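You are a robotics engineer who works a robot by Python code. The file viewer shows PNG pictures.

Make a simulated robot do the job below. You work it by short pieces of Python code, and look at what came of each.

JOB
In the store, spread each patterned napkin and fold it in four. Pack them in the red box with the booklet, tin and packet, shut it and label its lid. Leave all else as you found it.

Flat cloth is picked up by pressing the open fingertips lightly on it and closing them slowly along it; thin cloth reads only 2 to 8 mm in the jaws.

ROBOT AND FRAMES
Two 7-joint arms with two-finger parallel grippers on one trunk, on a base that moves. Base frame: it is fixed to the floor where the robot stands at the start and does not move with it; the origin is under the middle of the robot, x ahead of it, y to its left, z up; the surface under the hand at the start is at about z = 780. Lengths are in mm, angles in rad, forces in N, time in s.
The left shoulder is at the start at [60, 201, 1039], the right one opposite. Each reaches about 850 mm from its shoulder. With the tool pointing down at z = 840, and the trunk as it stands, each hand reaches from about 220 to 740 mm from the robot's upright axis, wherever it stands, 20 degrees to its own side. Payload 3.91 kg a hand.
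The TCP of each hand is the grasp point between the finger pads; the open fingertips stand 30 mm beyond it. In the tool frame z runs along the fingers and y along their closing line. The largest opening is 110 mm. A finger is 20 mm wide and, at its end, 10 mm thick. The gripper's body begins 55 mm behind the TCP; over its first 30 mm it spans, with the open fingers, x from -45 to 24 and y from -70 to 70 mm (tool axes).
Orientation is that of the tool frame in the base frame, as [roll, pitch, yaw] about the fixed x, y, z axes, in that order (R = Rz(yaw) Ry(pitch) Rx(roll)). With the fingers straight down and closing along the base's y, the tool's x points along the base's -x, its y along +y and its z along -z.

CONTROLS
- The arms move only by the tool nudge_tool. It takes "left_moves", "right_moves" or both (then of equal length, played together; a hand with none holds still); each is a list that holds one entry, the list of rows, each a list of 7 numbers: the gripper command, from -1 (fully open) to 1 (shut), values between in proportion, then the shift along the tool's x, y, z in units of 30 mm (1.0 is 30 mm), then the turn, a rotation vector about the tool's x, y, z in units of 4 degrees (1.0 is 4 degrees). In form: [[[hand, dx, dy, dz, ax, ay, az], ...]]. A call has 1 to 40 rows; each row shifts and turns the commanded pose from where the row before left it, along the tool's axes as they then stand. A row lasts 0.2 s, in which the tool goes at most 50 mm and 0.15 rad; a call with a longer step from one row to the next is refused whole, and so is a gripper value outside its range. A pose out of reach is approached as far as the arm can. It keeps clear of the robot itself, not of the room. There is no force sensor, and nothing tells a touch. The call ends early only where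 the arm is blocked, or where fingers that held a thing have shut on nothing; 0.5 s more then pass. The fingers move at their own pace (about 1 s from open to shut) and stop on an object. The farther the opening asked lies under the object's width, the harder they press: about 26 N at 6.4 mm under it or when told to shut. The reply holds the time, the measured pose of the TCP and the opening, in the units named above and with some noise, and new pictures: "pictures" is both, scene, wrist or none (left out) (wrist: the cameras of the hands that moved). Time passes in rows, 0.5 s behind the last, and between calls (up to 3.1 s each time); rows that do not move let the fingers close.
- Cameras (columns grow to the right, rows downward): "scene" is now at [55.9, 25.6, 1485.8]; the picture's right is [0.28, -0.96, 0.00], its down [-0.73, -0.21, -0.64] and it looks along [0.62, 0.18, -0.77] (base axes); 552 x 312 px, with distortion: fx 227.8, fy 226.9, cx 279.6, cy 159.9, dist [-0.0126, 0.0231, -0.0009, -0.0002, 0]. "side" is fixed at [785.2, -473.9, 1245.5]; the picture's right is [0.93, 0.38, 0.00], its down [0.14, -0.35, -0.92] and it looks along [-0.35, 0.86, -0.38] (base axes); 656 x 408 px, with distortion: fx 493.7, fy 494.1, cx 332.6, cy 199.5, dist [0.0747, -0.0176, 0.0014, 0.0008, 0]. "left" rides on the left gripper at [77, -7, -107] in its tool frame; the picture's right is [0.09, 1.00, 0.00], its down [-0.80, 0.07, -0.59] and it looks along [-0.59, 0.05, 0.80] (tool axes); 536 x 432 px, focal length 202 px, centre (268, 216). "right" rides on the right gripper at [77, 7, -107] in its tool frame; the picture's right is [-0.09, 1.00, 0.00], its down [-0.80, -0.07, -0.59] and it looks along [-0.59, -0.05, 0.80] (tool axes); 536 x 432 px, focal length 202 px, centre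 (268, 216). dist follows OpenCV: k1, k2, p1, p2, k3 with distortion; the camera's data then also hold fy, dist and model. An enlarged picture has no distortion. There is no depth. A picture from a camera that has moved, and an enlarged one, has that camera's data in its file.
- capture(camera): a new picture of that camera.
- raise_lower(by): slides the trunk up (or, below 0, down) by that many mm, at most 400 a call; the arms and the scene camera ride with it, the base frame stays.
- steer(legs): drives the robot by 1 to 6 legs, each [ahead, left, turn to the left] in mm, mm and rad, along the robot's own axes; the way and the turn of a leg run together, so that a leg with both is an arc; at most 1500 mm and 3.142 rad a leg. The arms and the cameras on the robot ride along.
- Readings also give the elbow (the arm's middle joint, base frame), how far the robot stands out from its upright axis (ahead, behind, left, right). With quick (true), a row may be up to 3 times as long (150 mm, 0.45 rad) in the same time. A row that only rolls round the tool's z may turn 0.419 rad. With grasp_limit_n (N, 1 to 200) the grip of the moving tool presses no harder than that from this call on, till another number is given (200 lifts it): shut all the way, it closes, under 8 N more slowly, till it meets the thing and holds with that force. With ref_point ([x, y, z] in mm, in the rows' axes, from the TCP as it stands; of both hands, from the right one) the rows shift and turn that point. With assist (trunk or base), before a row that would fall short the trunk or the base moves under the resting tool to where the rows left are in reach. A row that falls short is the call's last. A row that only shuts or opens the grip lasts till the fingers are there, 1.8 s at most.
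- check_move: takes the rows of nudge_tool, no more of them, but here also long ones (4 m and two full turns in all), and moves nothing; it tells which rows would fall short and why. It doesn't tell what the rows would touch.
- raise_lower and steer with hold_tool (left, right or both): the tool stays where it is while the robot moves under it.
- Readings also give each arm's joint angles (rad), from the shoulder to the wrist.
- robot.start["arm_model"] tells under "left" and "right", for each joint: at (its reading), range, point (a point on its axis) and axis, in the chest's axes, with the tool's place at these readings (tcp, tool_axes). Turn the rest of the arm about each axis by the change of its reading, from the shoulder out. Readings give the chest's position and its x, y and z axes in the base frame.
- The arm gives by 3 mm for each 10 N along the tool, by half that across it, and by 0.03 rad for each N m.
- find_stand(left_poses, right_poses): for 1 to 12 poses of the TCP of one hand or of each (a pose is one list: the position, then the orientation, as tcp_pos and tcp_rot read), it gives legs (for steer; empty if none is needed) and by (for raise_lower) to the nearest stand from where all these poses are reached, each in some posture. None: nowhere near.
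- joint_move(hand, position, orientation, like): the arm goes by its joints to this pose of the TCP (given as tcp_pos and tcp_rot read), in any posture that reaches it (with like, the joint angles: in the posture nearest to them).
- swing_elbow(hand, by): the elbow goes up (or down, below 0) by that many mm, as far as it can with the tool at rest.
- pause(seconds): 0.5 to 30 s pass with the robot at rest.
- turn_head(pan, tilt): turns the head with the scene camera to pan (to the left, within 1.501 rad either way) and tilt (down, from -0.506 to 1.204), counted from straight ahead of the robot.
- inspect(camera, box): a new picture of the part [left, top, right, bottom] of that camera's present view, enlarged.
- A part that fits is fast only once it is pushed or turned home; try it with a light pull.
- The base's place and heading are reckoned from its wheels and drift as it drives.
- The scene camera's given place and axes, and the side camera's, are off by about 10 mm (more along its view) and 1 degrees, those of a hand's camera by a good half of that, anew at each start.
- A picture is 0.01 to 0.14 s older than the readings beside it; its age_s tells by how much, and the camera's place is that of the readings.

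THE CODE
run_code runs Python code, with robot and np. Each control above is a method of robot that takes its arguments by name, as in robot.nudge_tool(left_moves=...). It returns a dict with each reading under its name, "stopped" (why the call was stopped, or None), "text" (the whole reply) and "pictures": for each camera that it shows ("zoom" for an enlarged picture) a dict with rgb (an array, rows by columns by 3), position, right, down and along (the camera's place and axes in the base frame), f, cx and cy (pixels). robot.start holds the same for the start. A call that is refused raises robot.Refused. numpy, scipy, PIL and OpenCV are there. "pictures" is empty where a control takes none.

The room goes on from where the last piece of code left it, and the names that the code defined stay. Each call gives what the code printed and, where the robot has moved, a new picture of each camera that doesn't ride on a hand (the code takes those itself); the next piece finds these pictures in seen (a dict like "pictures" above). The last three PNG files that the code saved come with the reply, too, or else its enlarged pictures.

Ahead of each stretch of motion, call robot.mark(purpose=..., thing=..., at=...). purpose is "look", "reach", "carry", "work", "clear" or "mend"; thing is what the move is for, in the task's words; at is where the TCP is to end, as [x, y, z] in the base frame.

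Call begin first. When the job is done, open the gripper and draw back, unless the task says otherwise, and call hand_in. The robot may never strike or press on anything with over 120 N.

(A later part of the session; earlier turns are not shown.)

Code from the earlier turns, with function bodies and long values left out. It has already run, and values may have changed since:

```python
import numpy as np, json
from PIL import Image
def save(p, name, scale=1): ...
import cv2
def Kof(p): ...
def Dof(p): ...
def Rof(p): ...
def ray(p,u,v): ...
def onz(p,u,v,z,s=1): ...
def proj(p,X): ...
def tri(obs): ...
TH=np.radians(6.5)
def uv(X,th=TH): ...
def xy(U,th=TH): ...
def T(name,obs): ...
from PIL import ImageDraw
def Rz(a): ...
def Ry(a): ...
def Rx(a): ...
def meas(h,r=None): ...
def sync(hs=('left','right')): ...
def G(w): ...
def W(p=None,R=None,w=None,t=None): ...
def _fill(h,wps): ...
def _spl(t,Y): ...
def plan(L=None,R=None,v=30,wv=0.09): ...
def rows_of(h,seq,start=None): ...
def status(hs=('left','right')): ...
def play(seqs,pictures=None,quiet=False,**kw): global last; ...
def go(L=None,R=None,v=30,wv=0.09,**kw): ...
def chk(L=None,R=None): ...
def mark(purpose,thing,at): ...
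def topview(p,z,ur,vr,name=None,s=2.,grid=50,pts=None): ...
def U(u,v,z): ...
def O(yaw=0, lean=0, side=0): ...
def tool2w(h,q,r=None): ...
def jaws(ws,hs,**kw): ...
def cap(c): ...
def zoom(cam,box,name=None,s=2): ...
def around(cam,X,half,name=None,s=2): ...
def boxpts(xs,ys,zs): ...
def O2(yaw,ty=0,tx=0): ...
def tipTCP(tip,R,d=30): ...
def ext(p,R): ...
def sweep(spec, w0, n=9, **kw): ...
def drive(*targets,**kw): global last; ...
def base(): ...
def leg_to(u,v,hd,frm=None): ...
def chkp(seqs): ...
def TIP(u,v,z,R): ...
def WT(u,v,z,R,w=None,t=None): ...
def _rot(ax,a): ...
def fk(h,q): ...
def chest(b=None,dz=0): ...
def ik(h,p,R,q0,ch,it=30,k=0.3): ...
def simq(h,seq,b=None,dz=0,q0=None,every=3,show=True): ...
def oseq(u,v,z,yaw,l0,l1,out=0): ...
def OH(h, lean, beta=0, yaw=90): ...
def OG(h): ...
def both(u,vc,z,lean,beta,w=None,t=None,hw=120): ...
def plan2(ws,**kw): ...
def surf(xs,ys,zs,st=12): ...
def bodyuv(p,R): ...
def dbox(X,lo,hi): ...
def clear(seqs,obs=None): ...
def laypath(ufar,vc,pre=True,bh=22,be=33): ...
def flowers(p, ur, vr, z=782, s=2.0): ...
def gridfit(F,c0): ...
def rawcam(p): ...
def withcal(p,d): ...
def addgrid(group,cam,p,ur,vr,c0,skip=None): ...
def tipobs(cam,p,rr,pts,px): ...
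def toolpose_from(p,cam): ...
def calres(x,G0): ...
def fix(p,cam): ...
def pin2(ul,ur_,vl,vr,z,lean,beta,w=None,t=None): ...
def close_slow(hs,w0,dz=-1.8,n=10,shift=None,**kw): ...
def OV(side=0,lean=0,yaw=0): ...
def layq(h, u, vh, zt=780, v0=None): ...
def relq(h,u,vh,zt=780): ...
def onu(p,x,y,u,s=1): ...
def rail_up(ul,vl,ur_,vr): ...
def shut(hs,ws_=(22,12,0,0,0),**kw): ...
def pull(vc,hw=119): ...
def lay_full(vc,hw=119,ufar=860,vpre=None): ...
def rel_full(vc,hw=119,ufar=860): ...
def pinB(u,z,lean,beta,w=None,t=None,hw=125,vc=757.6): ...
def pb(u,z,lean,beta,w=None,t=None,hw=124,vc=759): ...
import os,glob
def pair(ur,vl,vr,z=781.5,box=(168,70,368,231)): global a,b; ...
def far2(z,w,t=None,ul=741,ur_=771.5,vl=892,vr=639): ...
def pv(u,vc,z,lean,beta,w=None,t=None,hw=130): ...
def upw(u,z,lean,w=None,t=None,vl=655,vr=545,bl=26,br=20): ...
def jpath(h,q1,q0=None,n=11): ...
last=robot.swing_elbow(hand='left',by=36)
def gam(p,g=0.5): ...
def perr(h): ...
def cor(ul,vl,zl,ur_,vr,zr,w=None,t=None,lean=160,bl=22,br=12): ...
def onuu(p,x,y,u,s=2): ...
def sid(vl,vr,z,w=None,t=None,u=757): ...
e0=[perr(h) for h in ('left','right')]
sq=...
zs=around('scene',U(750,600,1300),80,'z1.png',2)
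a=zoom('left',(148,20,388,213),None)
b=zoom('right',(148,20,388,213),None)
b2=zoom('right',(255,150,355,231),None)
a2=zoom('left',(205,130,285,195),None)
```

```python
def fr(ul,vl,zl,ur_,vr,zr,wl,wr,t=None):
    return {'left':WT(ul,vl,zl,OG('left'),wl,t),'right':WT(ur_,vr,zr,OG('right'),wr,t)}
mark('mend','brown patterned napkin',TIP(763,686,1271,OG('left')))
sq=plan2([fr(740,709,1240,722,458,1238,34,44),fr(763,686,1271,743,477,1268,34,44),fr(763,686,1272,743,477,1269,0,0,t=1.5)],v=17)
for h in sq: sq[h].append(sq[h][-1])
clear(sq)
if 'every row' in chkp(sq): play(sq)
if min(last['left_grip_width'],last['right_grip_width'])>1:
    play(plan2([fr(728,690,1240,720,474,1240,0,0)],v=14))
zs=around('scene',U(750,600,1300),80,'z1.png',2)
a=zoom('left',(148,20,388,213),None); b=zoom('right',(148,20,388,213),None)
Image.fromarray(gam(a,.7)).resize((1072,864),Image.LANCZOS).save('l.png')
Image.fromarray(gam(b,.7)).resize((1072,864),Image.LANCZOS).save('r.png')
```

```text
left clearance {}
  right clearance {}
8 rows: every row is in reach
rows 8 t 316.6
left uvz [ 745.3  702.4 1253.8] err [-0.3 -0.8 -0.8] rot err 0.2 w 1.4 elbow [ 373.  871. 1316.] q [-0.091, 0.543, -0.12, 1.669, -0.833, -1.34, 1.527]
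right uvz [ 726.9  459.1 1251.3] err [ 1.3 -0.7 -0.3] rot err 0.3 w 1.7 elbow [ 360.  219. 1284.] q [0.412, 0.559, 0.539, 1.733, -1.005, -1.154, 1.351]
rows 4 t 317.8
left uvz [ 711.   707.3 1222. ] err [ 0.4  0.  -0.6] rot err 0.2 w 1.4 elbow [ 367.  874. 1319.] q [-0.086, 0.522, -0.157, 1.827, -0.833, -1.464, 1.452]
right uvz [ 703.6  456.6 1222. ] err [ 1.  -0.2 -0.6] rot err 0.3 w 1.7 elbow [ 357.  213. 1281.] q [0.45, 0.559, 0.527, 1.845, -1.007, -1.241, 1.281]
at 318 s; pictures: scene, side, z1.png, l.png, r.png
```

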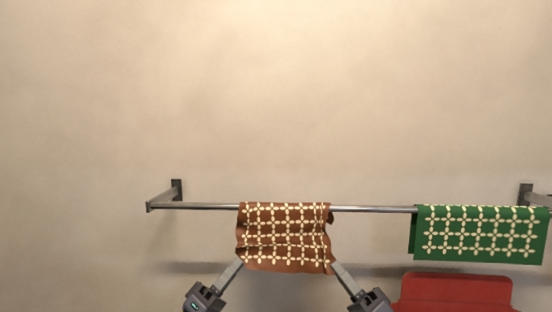

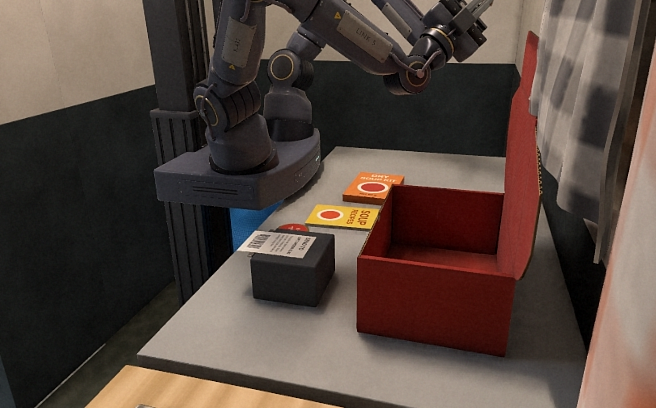

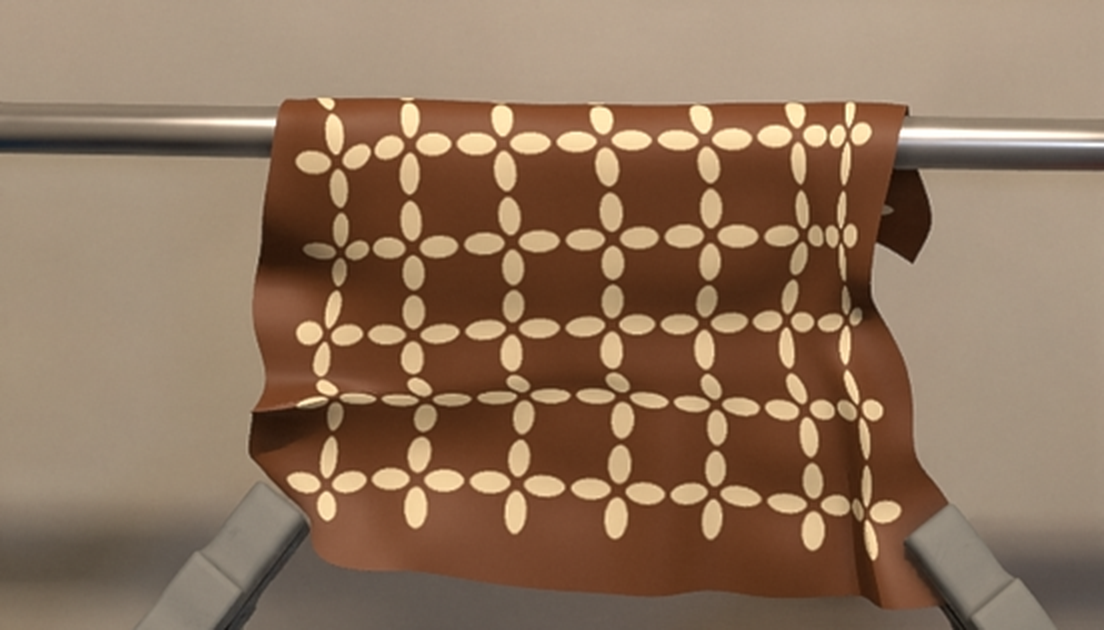

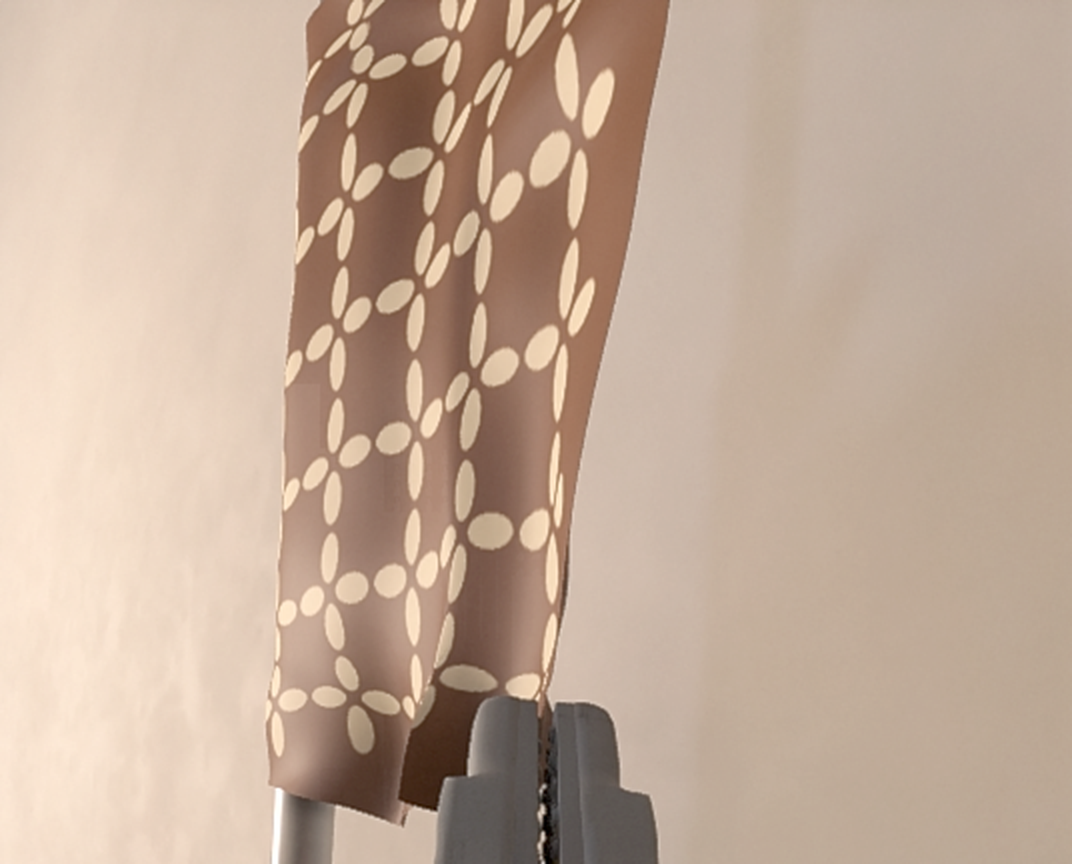

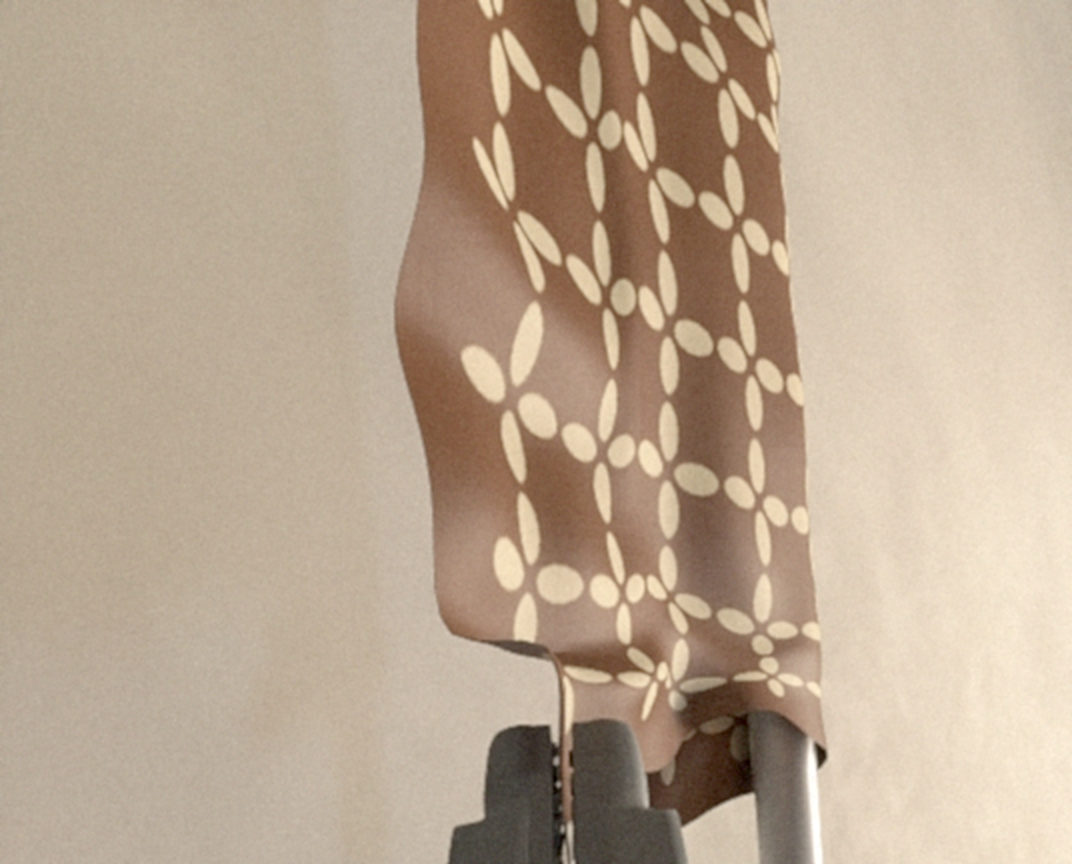

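```python
mark('mend','brown patterned napkin',TIP(640,700,1105,OH('left',72,33)))
def pb2(u,z,lean,beta,w=None,t=None,vc=585,hw=110): return both(u,vc,z,lean,beta,w,t,hw)
sq=plan2([pb2(665,1222,122,36,0),pb2(600,1205,105,36),pb2(575,1165,88,36),pb2(600,1120,76,35),pb2(640,1105,72,33)],v=28,wv=0.11)
clear(sq)
if 'every row' in chkp(sq): play(sq)
last=robot.turn_head(pan=0.05,tilt=0.72)
zs=around('scene',U(660,585,980),90,'z1.png',2)
z3=around('side',U(660,585,970),100,'z3.png',2)
```

```text
left clearance {}
  right clearance {}
12 rows: every row is in reach
rows 12 t 321.1
left uvz [ 616.8  711.5 1112.2] err [ 0.7  0.2 -0.6] rot err 0.3 w 1.4 elbow [ 217.  901. 1357.] q [-0.169, 0.052, -0.136, 2.238, -1.068, -0.469, 2.243]
right uvz [ 616.9  459.  1112.6] err [ 0.9  0.4 -0.2] rot err 0.2 w 1.7 elbow [ 217.  259. 1352.] q [0.497, 0.068, 0.553, 2.229, -1.072, -0.429, 2.227]
at 322 s; pictures: scene, side, z1.png, z3.png
```

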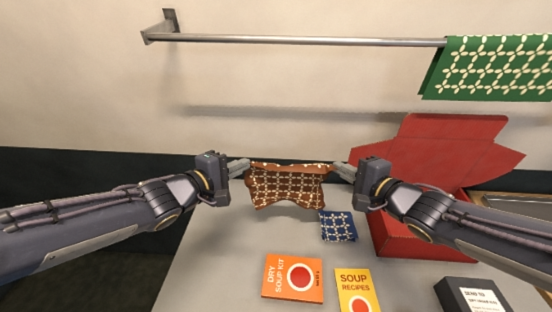

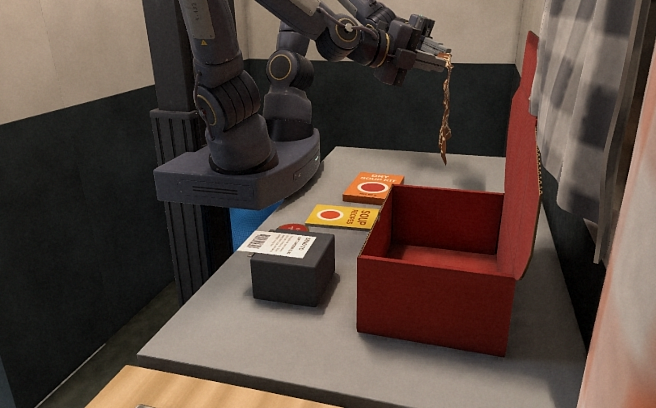

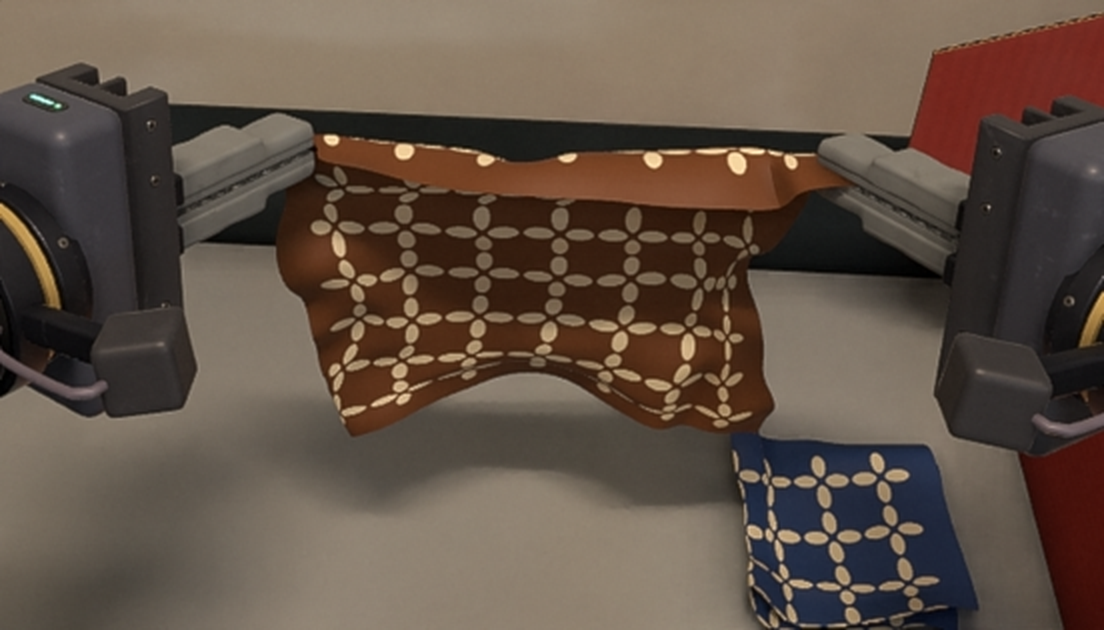

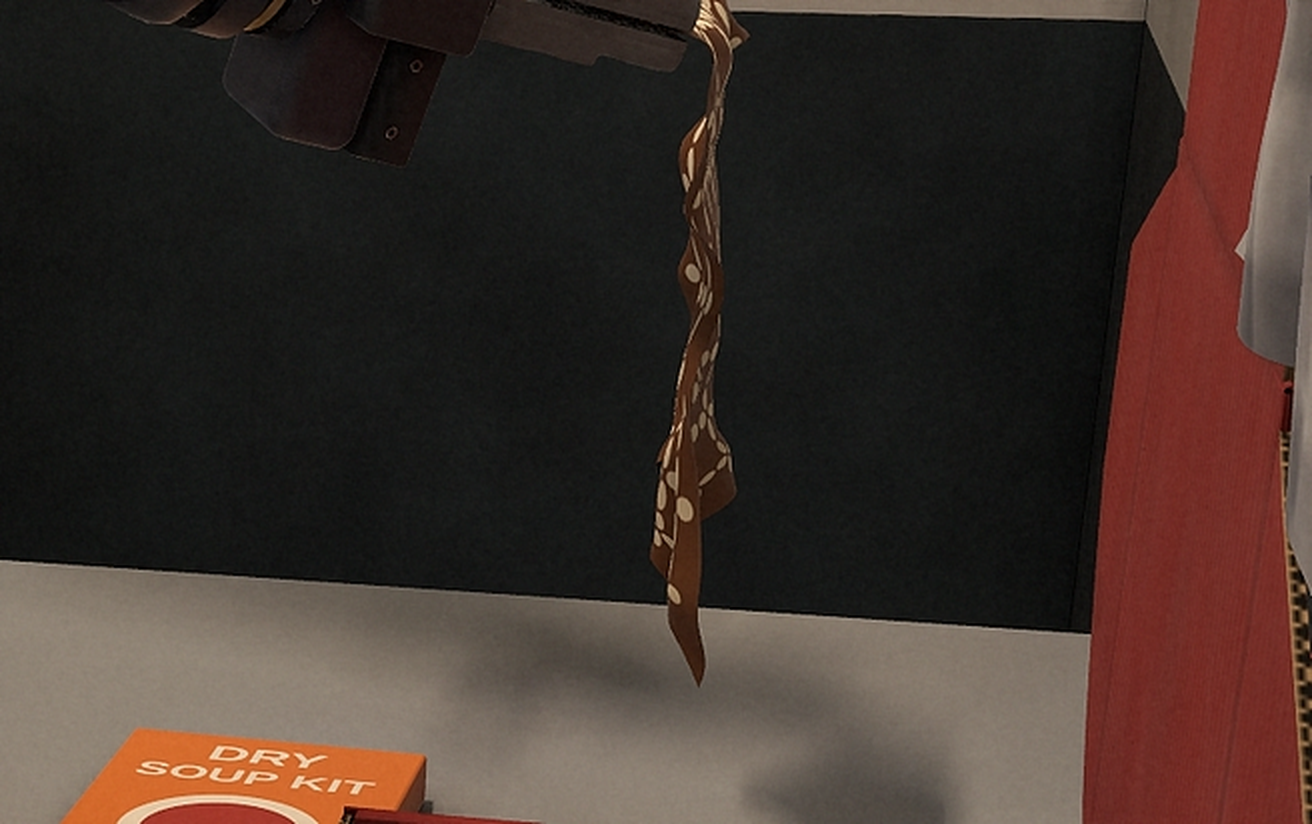

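```python
def frontview(p,u,vr,zr,name,s=3,grid=35):
    Wd=int((vr[1]-vr[0])*s); H=int((zr[1]-zr[0])*s)
    V,Z=np.meshgrid(vr[1]-(np.arange(Wd)+.5)/s,zr[1]-(np.arange(H)+.5)/s)
    c,sn=np.cos(TH),np.sin(TH); X=np.c_[(u*c-V*sn).ravel(),(u*sn+V*c).ravel(),Z.ravel()]
    q=proj(p,X); im=cv2.remap(gam(p,.7),q[:,0].reshape(H,Wd).astype(np.float32),q[:,1].reshape(H,Wd).astype(np.float32),cv2.INTER_CUBIC)
    I=Image.fromarray(im); d=ImageDraw.Draw(I,'RGBA')
    for z in range(int(np.ceil(zr[0]/grid)*grid),int(zr[1])+1,grid):
        y=(zr[1]-z)*s; d.line([(0,y),(Wd,y)],fill=(0,255,255,60)); d.text((2,y-11),str(z),fill=(0,255,255,255))
    for v in range(int(np.ceil(vr[0]/grid)*grid),int(vr[1])+1,grid):
        x=(vr[1]-v)*s; d.line([(x,0),(x,H)],fill=(0,255,255,60)); d.text((x+2,2),str(v),fill=(0,255,255,255))
    I.save(name)
zs=around('scene',U(655,585,1000),55,None)
frontview(zs,652,(430,740),(840,1130),'t1.png',3,50)
```

```text
at 322 s; pictures: t1.png
```

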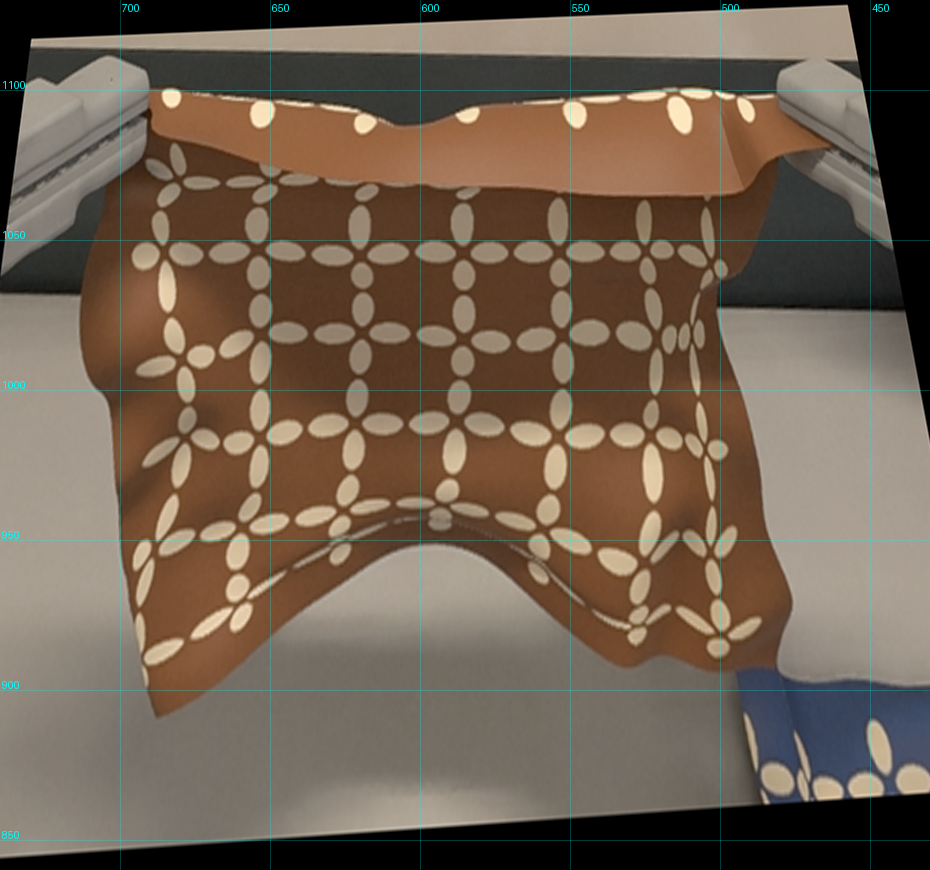

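```python
mark('mend','brown patterned napkin',TIP(594,882,794,OH('left',16,33)))
def pl_(u,vc,z,lean,beta,w=None,t=None,hw=115): return both(u,vc,z,lean,beta,w,t,hw)
sq=plan2([pl_(730,680,1085,70,32,0,hw=112),pl_(832,765,1035,66,30),pl_(838,765,1025,65,30,t=3),pl_(806,765,982,58,30),pl_(700,765,885,42,32),
          pl_(622,765,822,22,33,hw=117),pl_(598,765,803,18,33,hw=118),pl_(594,765,794,16,33,t=1.5,hw=118)],v=24)
clear(sq)
if 'every row' in chkp(sq): play(sq)
zs=around('scene',U(700,765,785),60,'z1.png',2)
z3=around('side',U(690,740,790),70,'z3.png',2)
a=cap('left'); save(a,'l.png',2)
```

```text
left clearance {}
  right clearance {'packet': (29, 28)}
29 rows: every row is in reach
rows 29 t 332.3
left uvz [588.3 899.9 818.1] err [ 1.2  0.6 -0.1] rot err 0.3 w 1.4 elbow [ 284. 1098. 1144.] q [1.253, 0.918, 0.962, 1.784, -0.606, 0.716, 1.344]
right uvz [589.1 630.7 818.1] err [ 2.   0.  -0.1] rot err 0.2 w 1.7 elbow [ 468.  348. 1236.] q [-0.127, 0.944, 0.22, 1.929, 0.126, -0.007, 1.543]
at 332 s; pictures: scene, side, z1.png, z3.png, l.png
```

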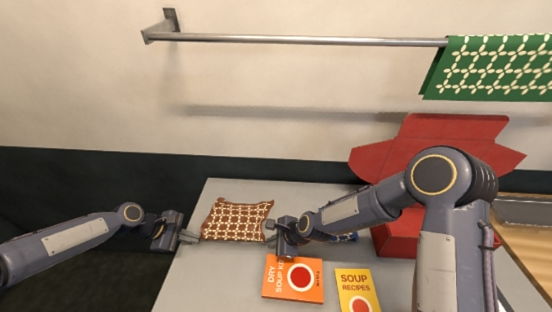

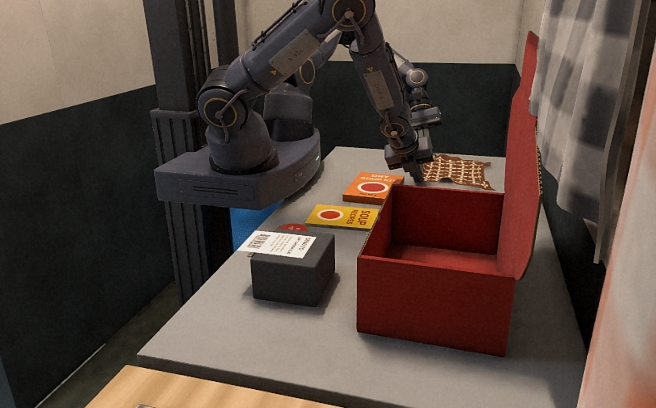

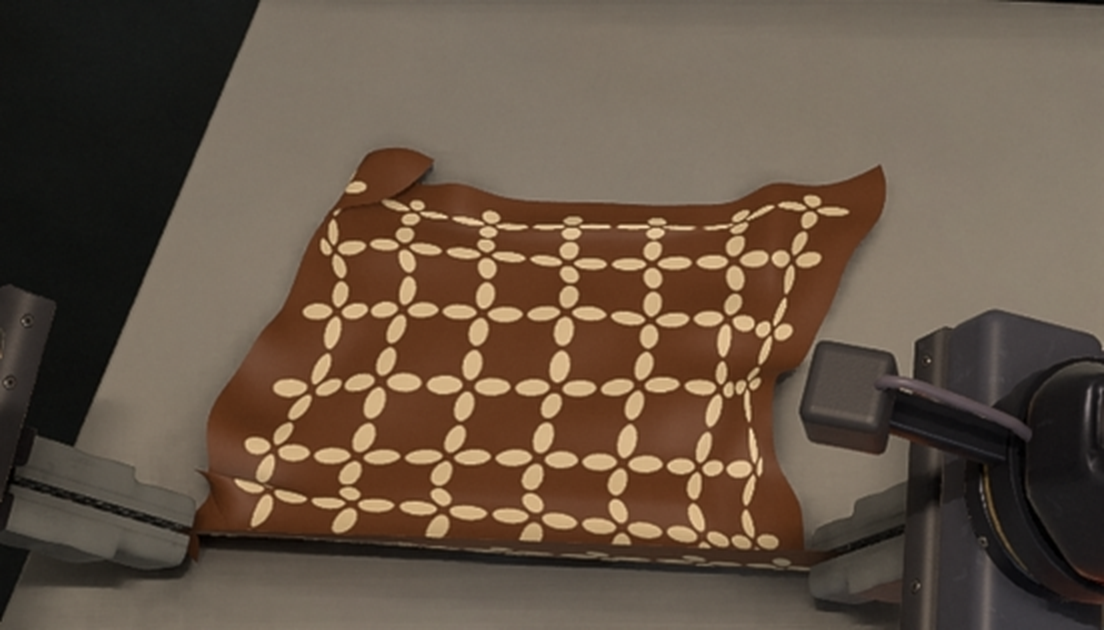

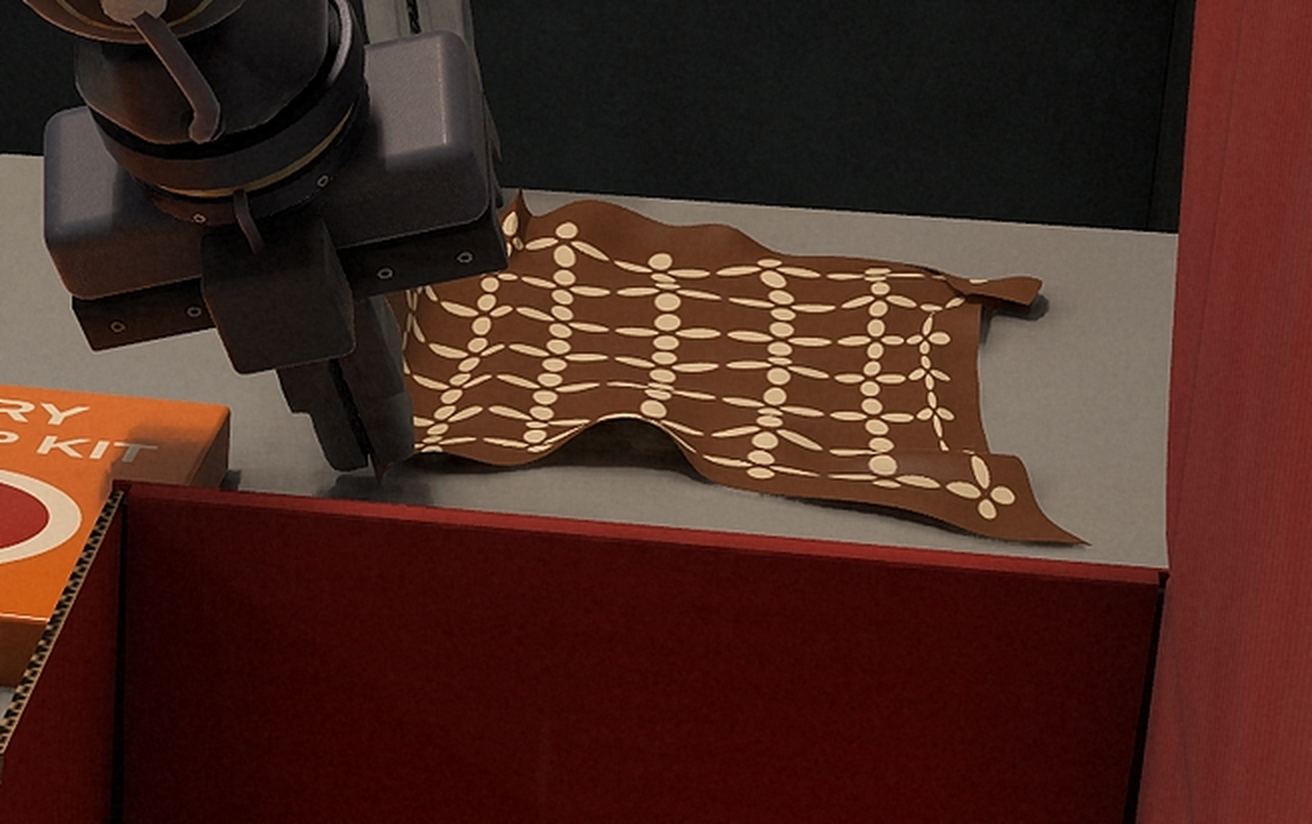

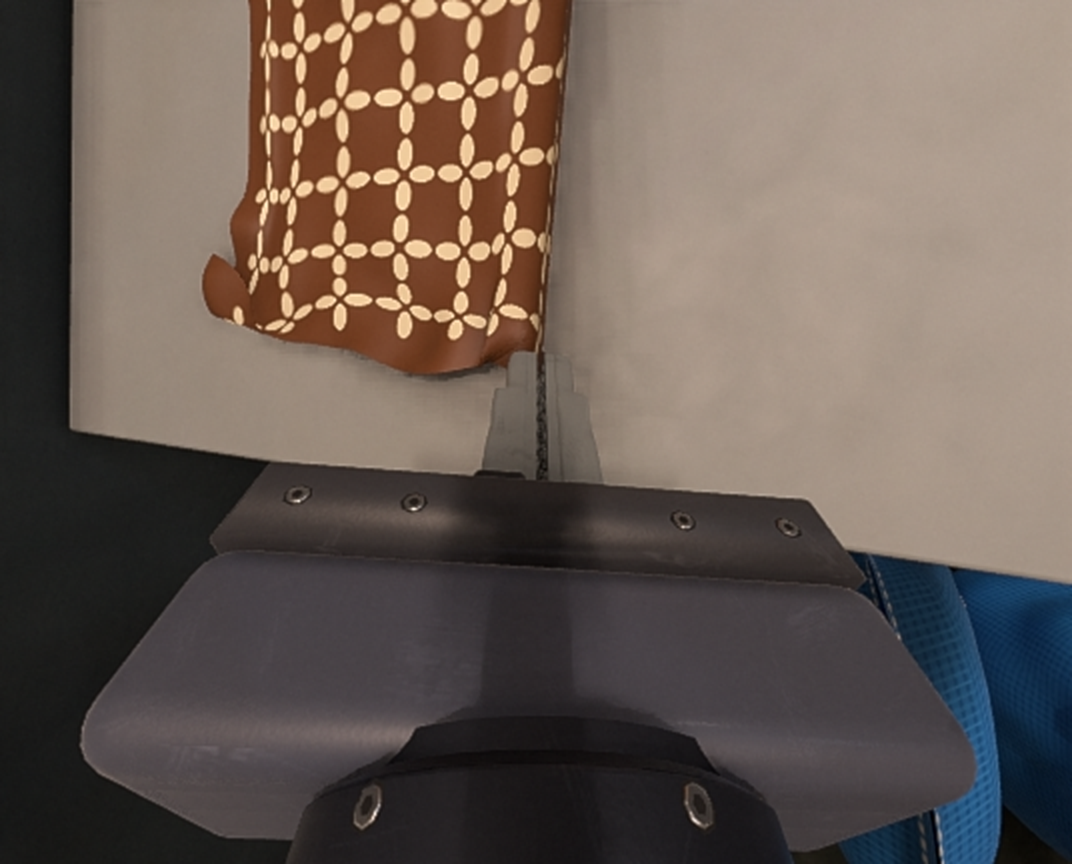

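```python
mark('mend','brown patterned napkin',TIP(670,875,845,OH('left',0,0)))
sq=plan2([pl_(592,765,797,16,33,34,t=3,hw=116),pl_(590,765,828,15,31,44,t=2,hw=135),pl_(625,765,868,8,16,56,hw=135),pl_(675,765,850,0,0,60,hw=118)],v=24,wv=0.11)
clear(sq)
if 'every row' in chkp(sq): play(sq)
def both_top(ur=(540,860),z=783,s=3):
    global a,b,zs
    a=cap('left'); b=cap('right')
    topview(a,z,ur,(740,930),'t1.png',s,20); topview(b,z,ur,(600,790),'t2.png',s,20)
    Image.fromarray(np.hstack([np.array(Image.open('t1.png')),np.array(Image.open('t2.png'))])).save('t1.png'); os.remove('t2.png')
both_top()
zs=around('scene',U(700,765,785),60,'z1.png',2)
z3=around('side',U(690,740,790),70,'z3.png',2)
```

```text
left clearance {}
  right clearance {'packet': (29, 0)}
11 rows: every row is in reach
rows 11 t 335.8
left uvz [676.2 884.5 879.8] err [ 1.2  1.5 -0.2] rot err 0.3 w 58.5 elbow [ 408.  987. 1215.] q [0.548, 0.808, 0.632, 1.454, -0.899, 1.148, 1.944]
right uvz [676.1 646.8 880. ] err [ 1.1 -0.2  0. ] rot err 0.3 w 60.2 elbow [ 436.  514. 1240.] q [-0.675, 1.131, -0.328, 1.152, -0.012, 1.058, 2.08]
at 336 s; pictures: scene, side, t1.png, z1.png, z3.png
```

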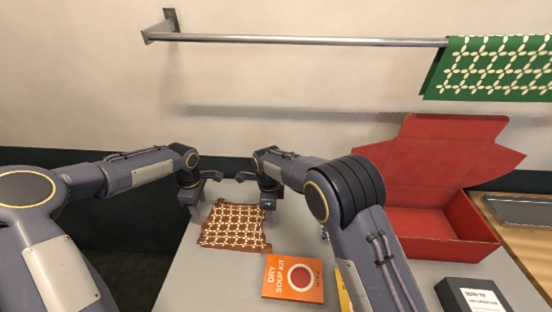

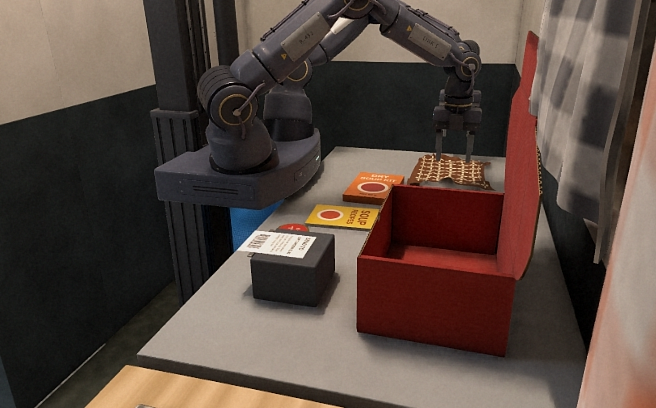

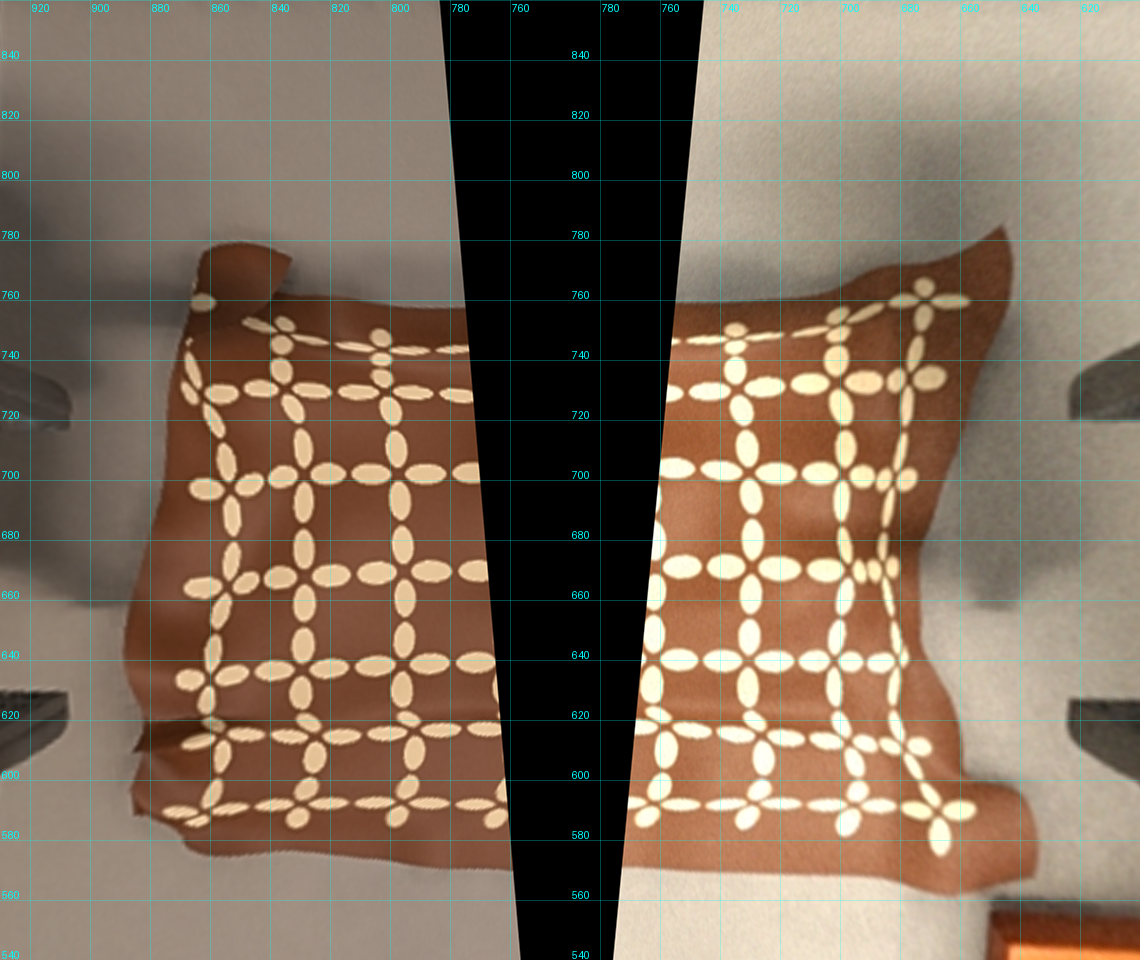

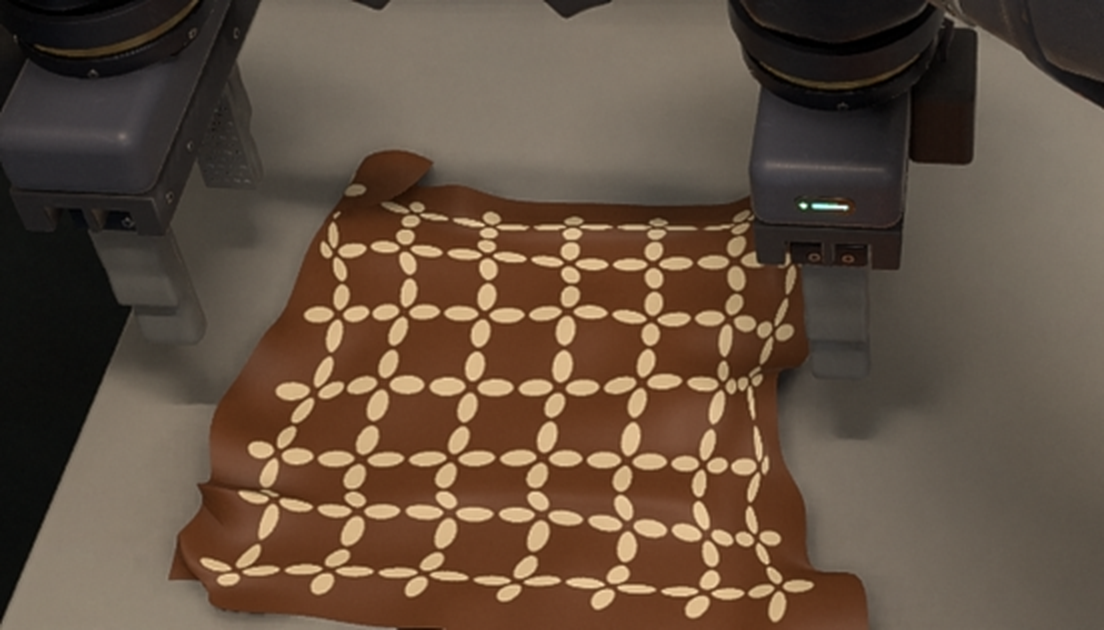

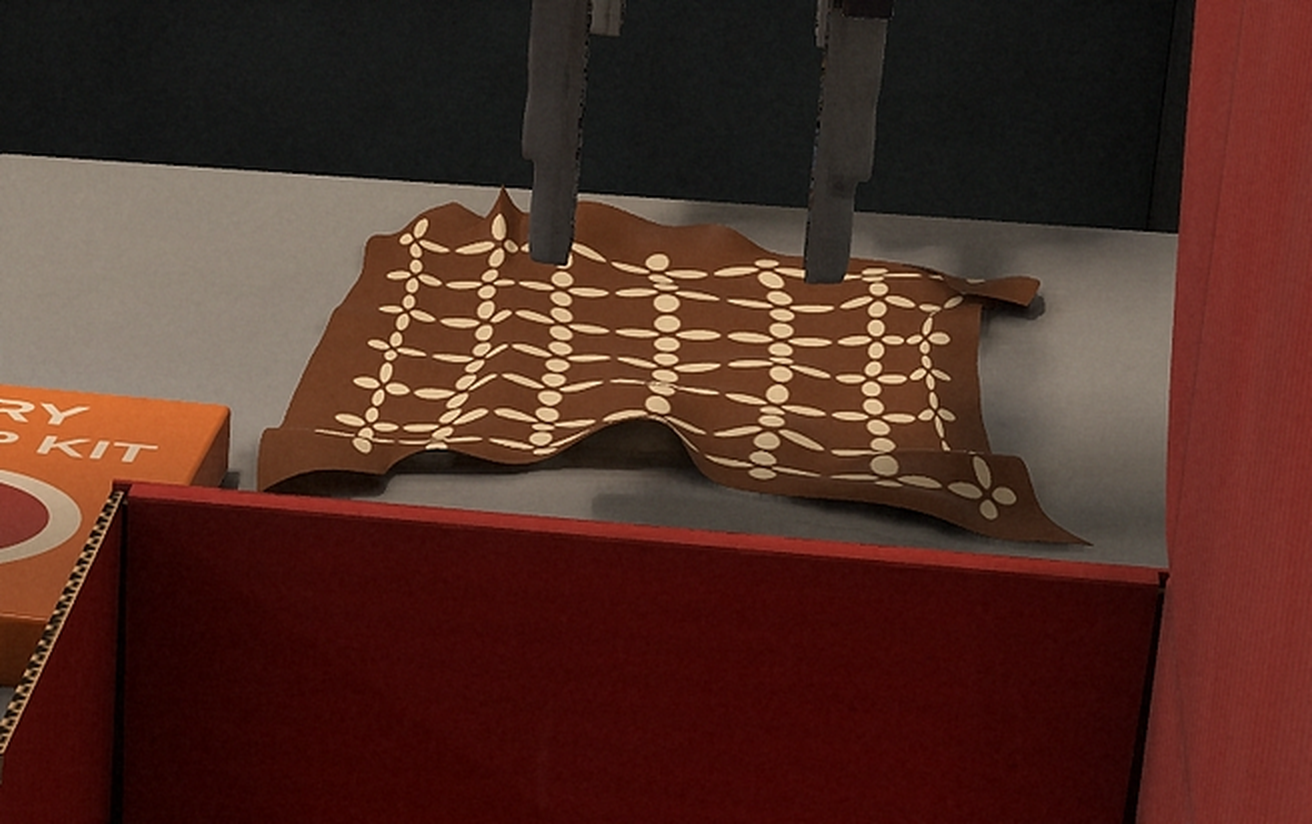

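```python
def prs(ul,vl,ur_,vr,z,wl,wr=None,t=None,yl=90,yr=90,b=0):
    return {'left':WT(ul,vl,z,OH('left',0,b,yl),wl,t),'right':WT(ur_,vr,z,OH('right',0,b,yr),wl if wr is None else wr,t)}
mark('mend','brown patterned napkin',TIP(665,905,779,OH('left',0,0)))
ws=[prs(664,875,669,668,812,52,yl=84,b=2),prs(664,875,669,668,786,52,yl=84,b=1),prs(664,875,669,668,778.3,52,t=2,yl=84,b=1)]
sq=plan2(ws,v=16)
if 'every row' in chkp(sq):
    play(sq)
    play(plan2([prs(665,903,668,640,778.3,59,yl=88,b=1)],v=5))
both_top()
z3=around('side',U(690,740,790),70,'z3.png',2)
```

```text
7 rows: every row is in reach
rows 7 t 337.7
left uvz [665.3 876.4 810.7] err [1.3 0.9 2.4] rot err 0.1 w 51.5 elbow [ 425.  995. 1181.] q [0.576, 0.92, 0.592, 1.508, -0.99, 1.011, 1.909]
right uvz [671.1 667.3 811.4] err [ 2.1 -0.2  3.1] rot err 0.3 w 52.1 elbow [ 452.  534. 1202.] q [-0.66, 1.264, -0.309, 1.14, 0.012, 0.922, 2.096]
rows 6 t 339.3
left uvz [667.  902.8 810.7] err [ 2.  -0.7  2.4] rot err 0.3 w 58.5 elbow [ 417. 1004. 1179.] q [0.623, 0.916, 0.599, 1.475, -0.977, 1.021, 1.904]
right uvz [669.8 642.1 811.4] err [1.8 2.6 3.1] rot err 0.4 w 57.7 elbow [ 454.  520. 1213.] q [-0.632, 1.218, -0.314, 1.216, 0.009, 0.88, 2.059]
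at 339 s; pictures: scene, side, t1.png, z3.png
```

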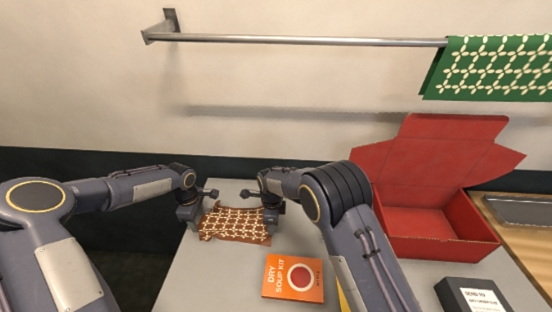

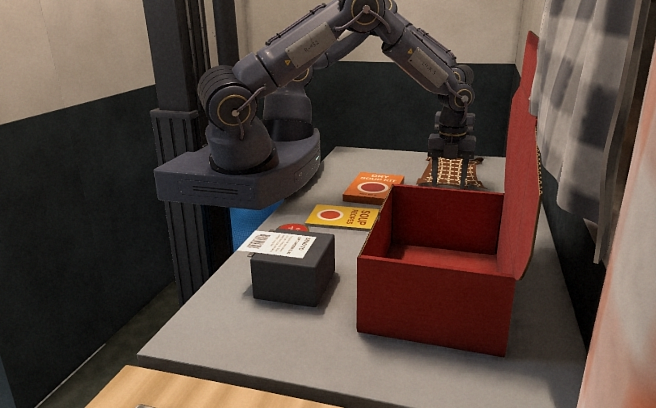

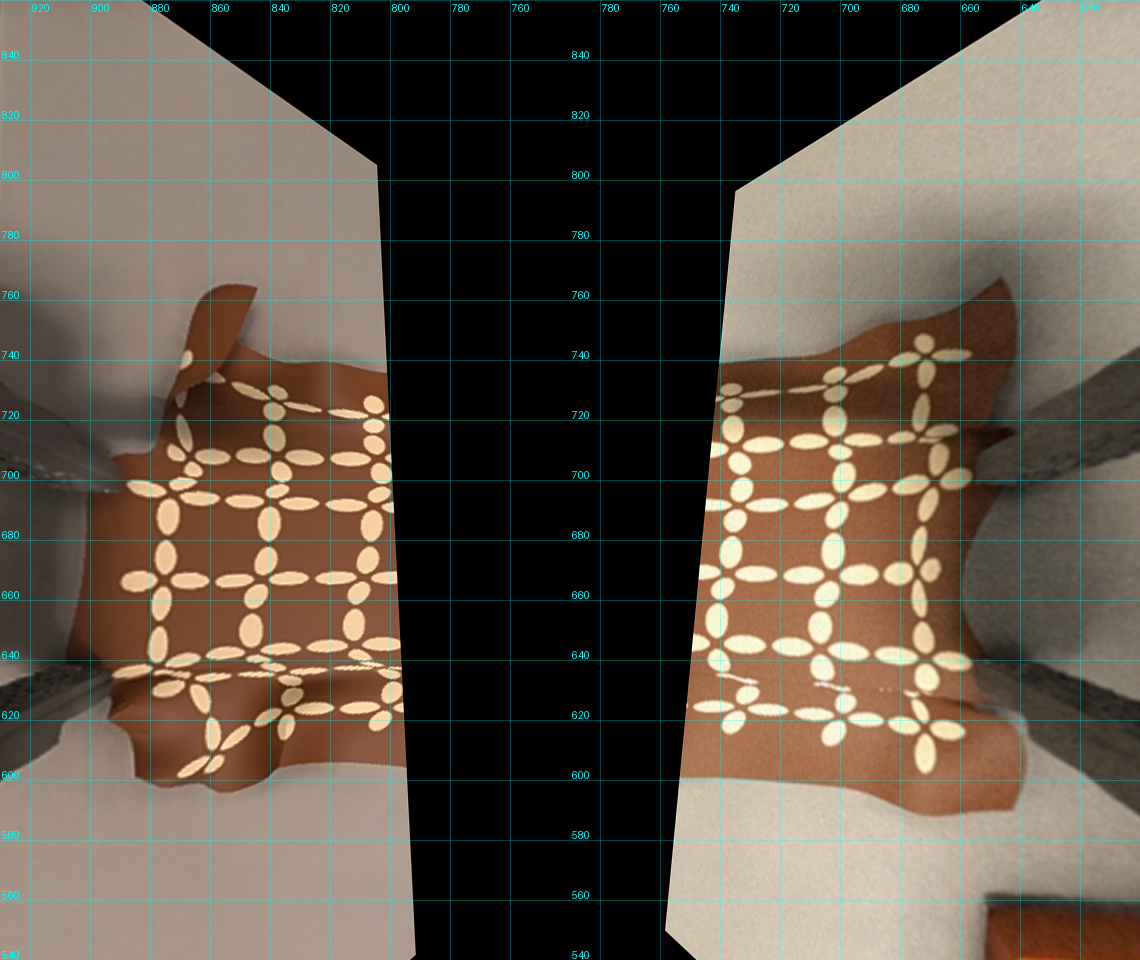

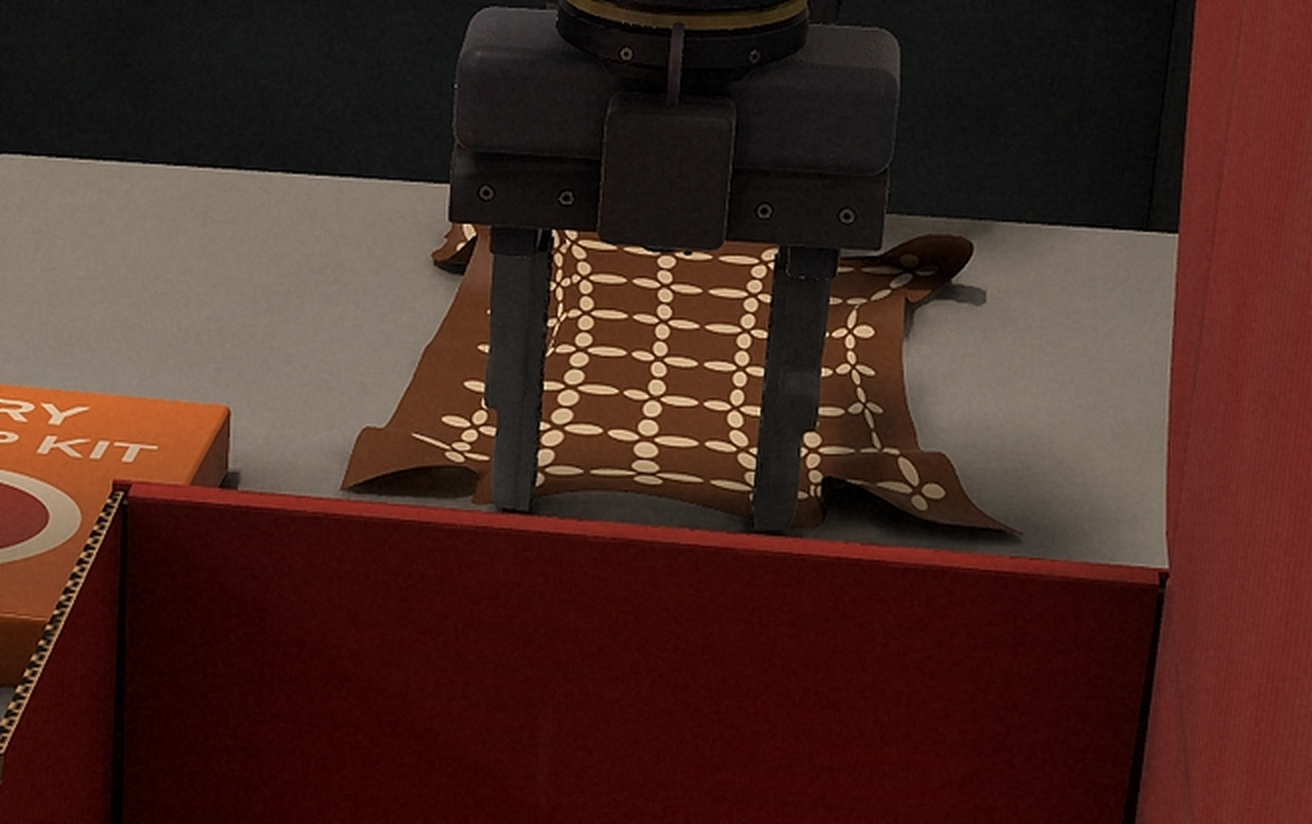

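```python
zs=around('scene',U(675,772,785),42,'z1.png',2)
save(a,'l.png',2); save(b,'r.png',2)
```

```text
at 339 s; pictures: z1.png, l.png, r.png
```

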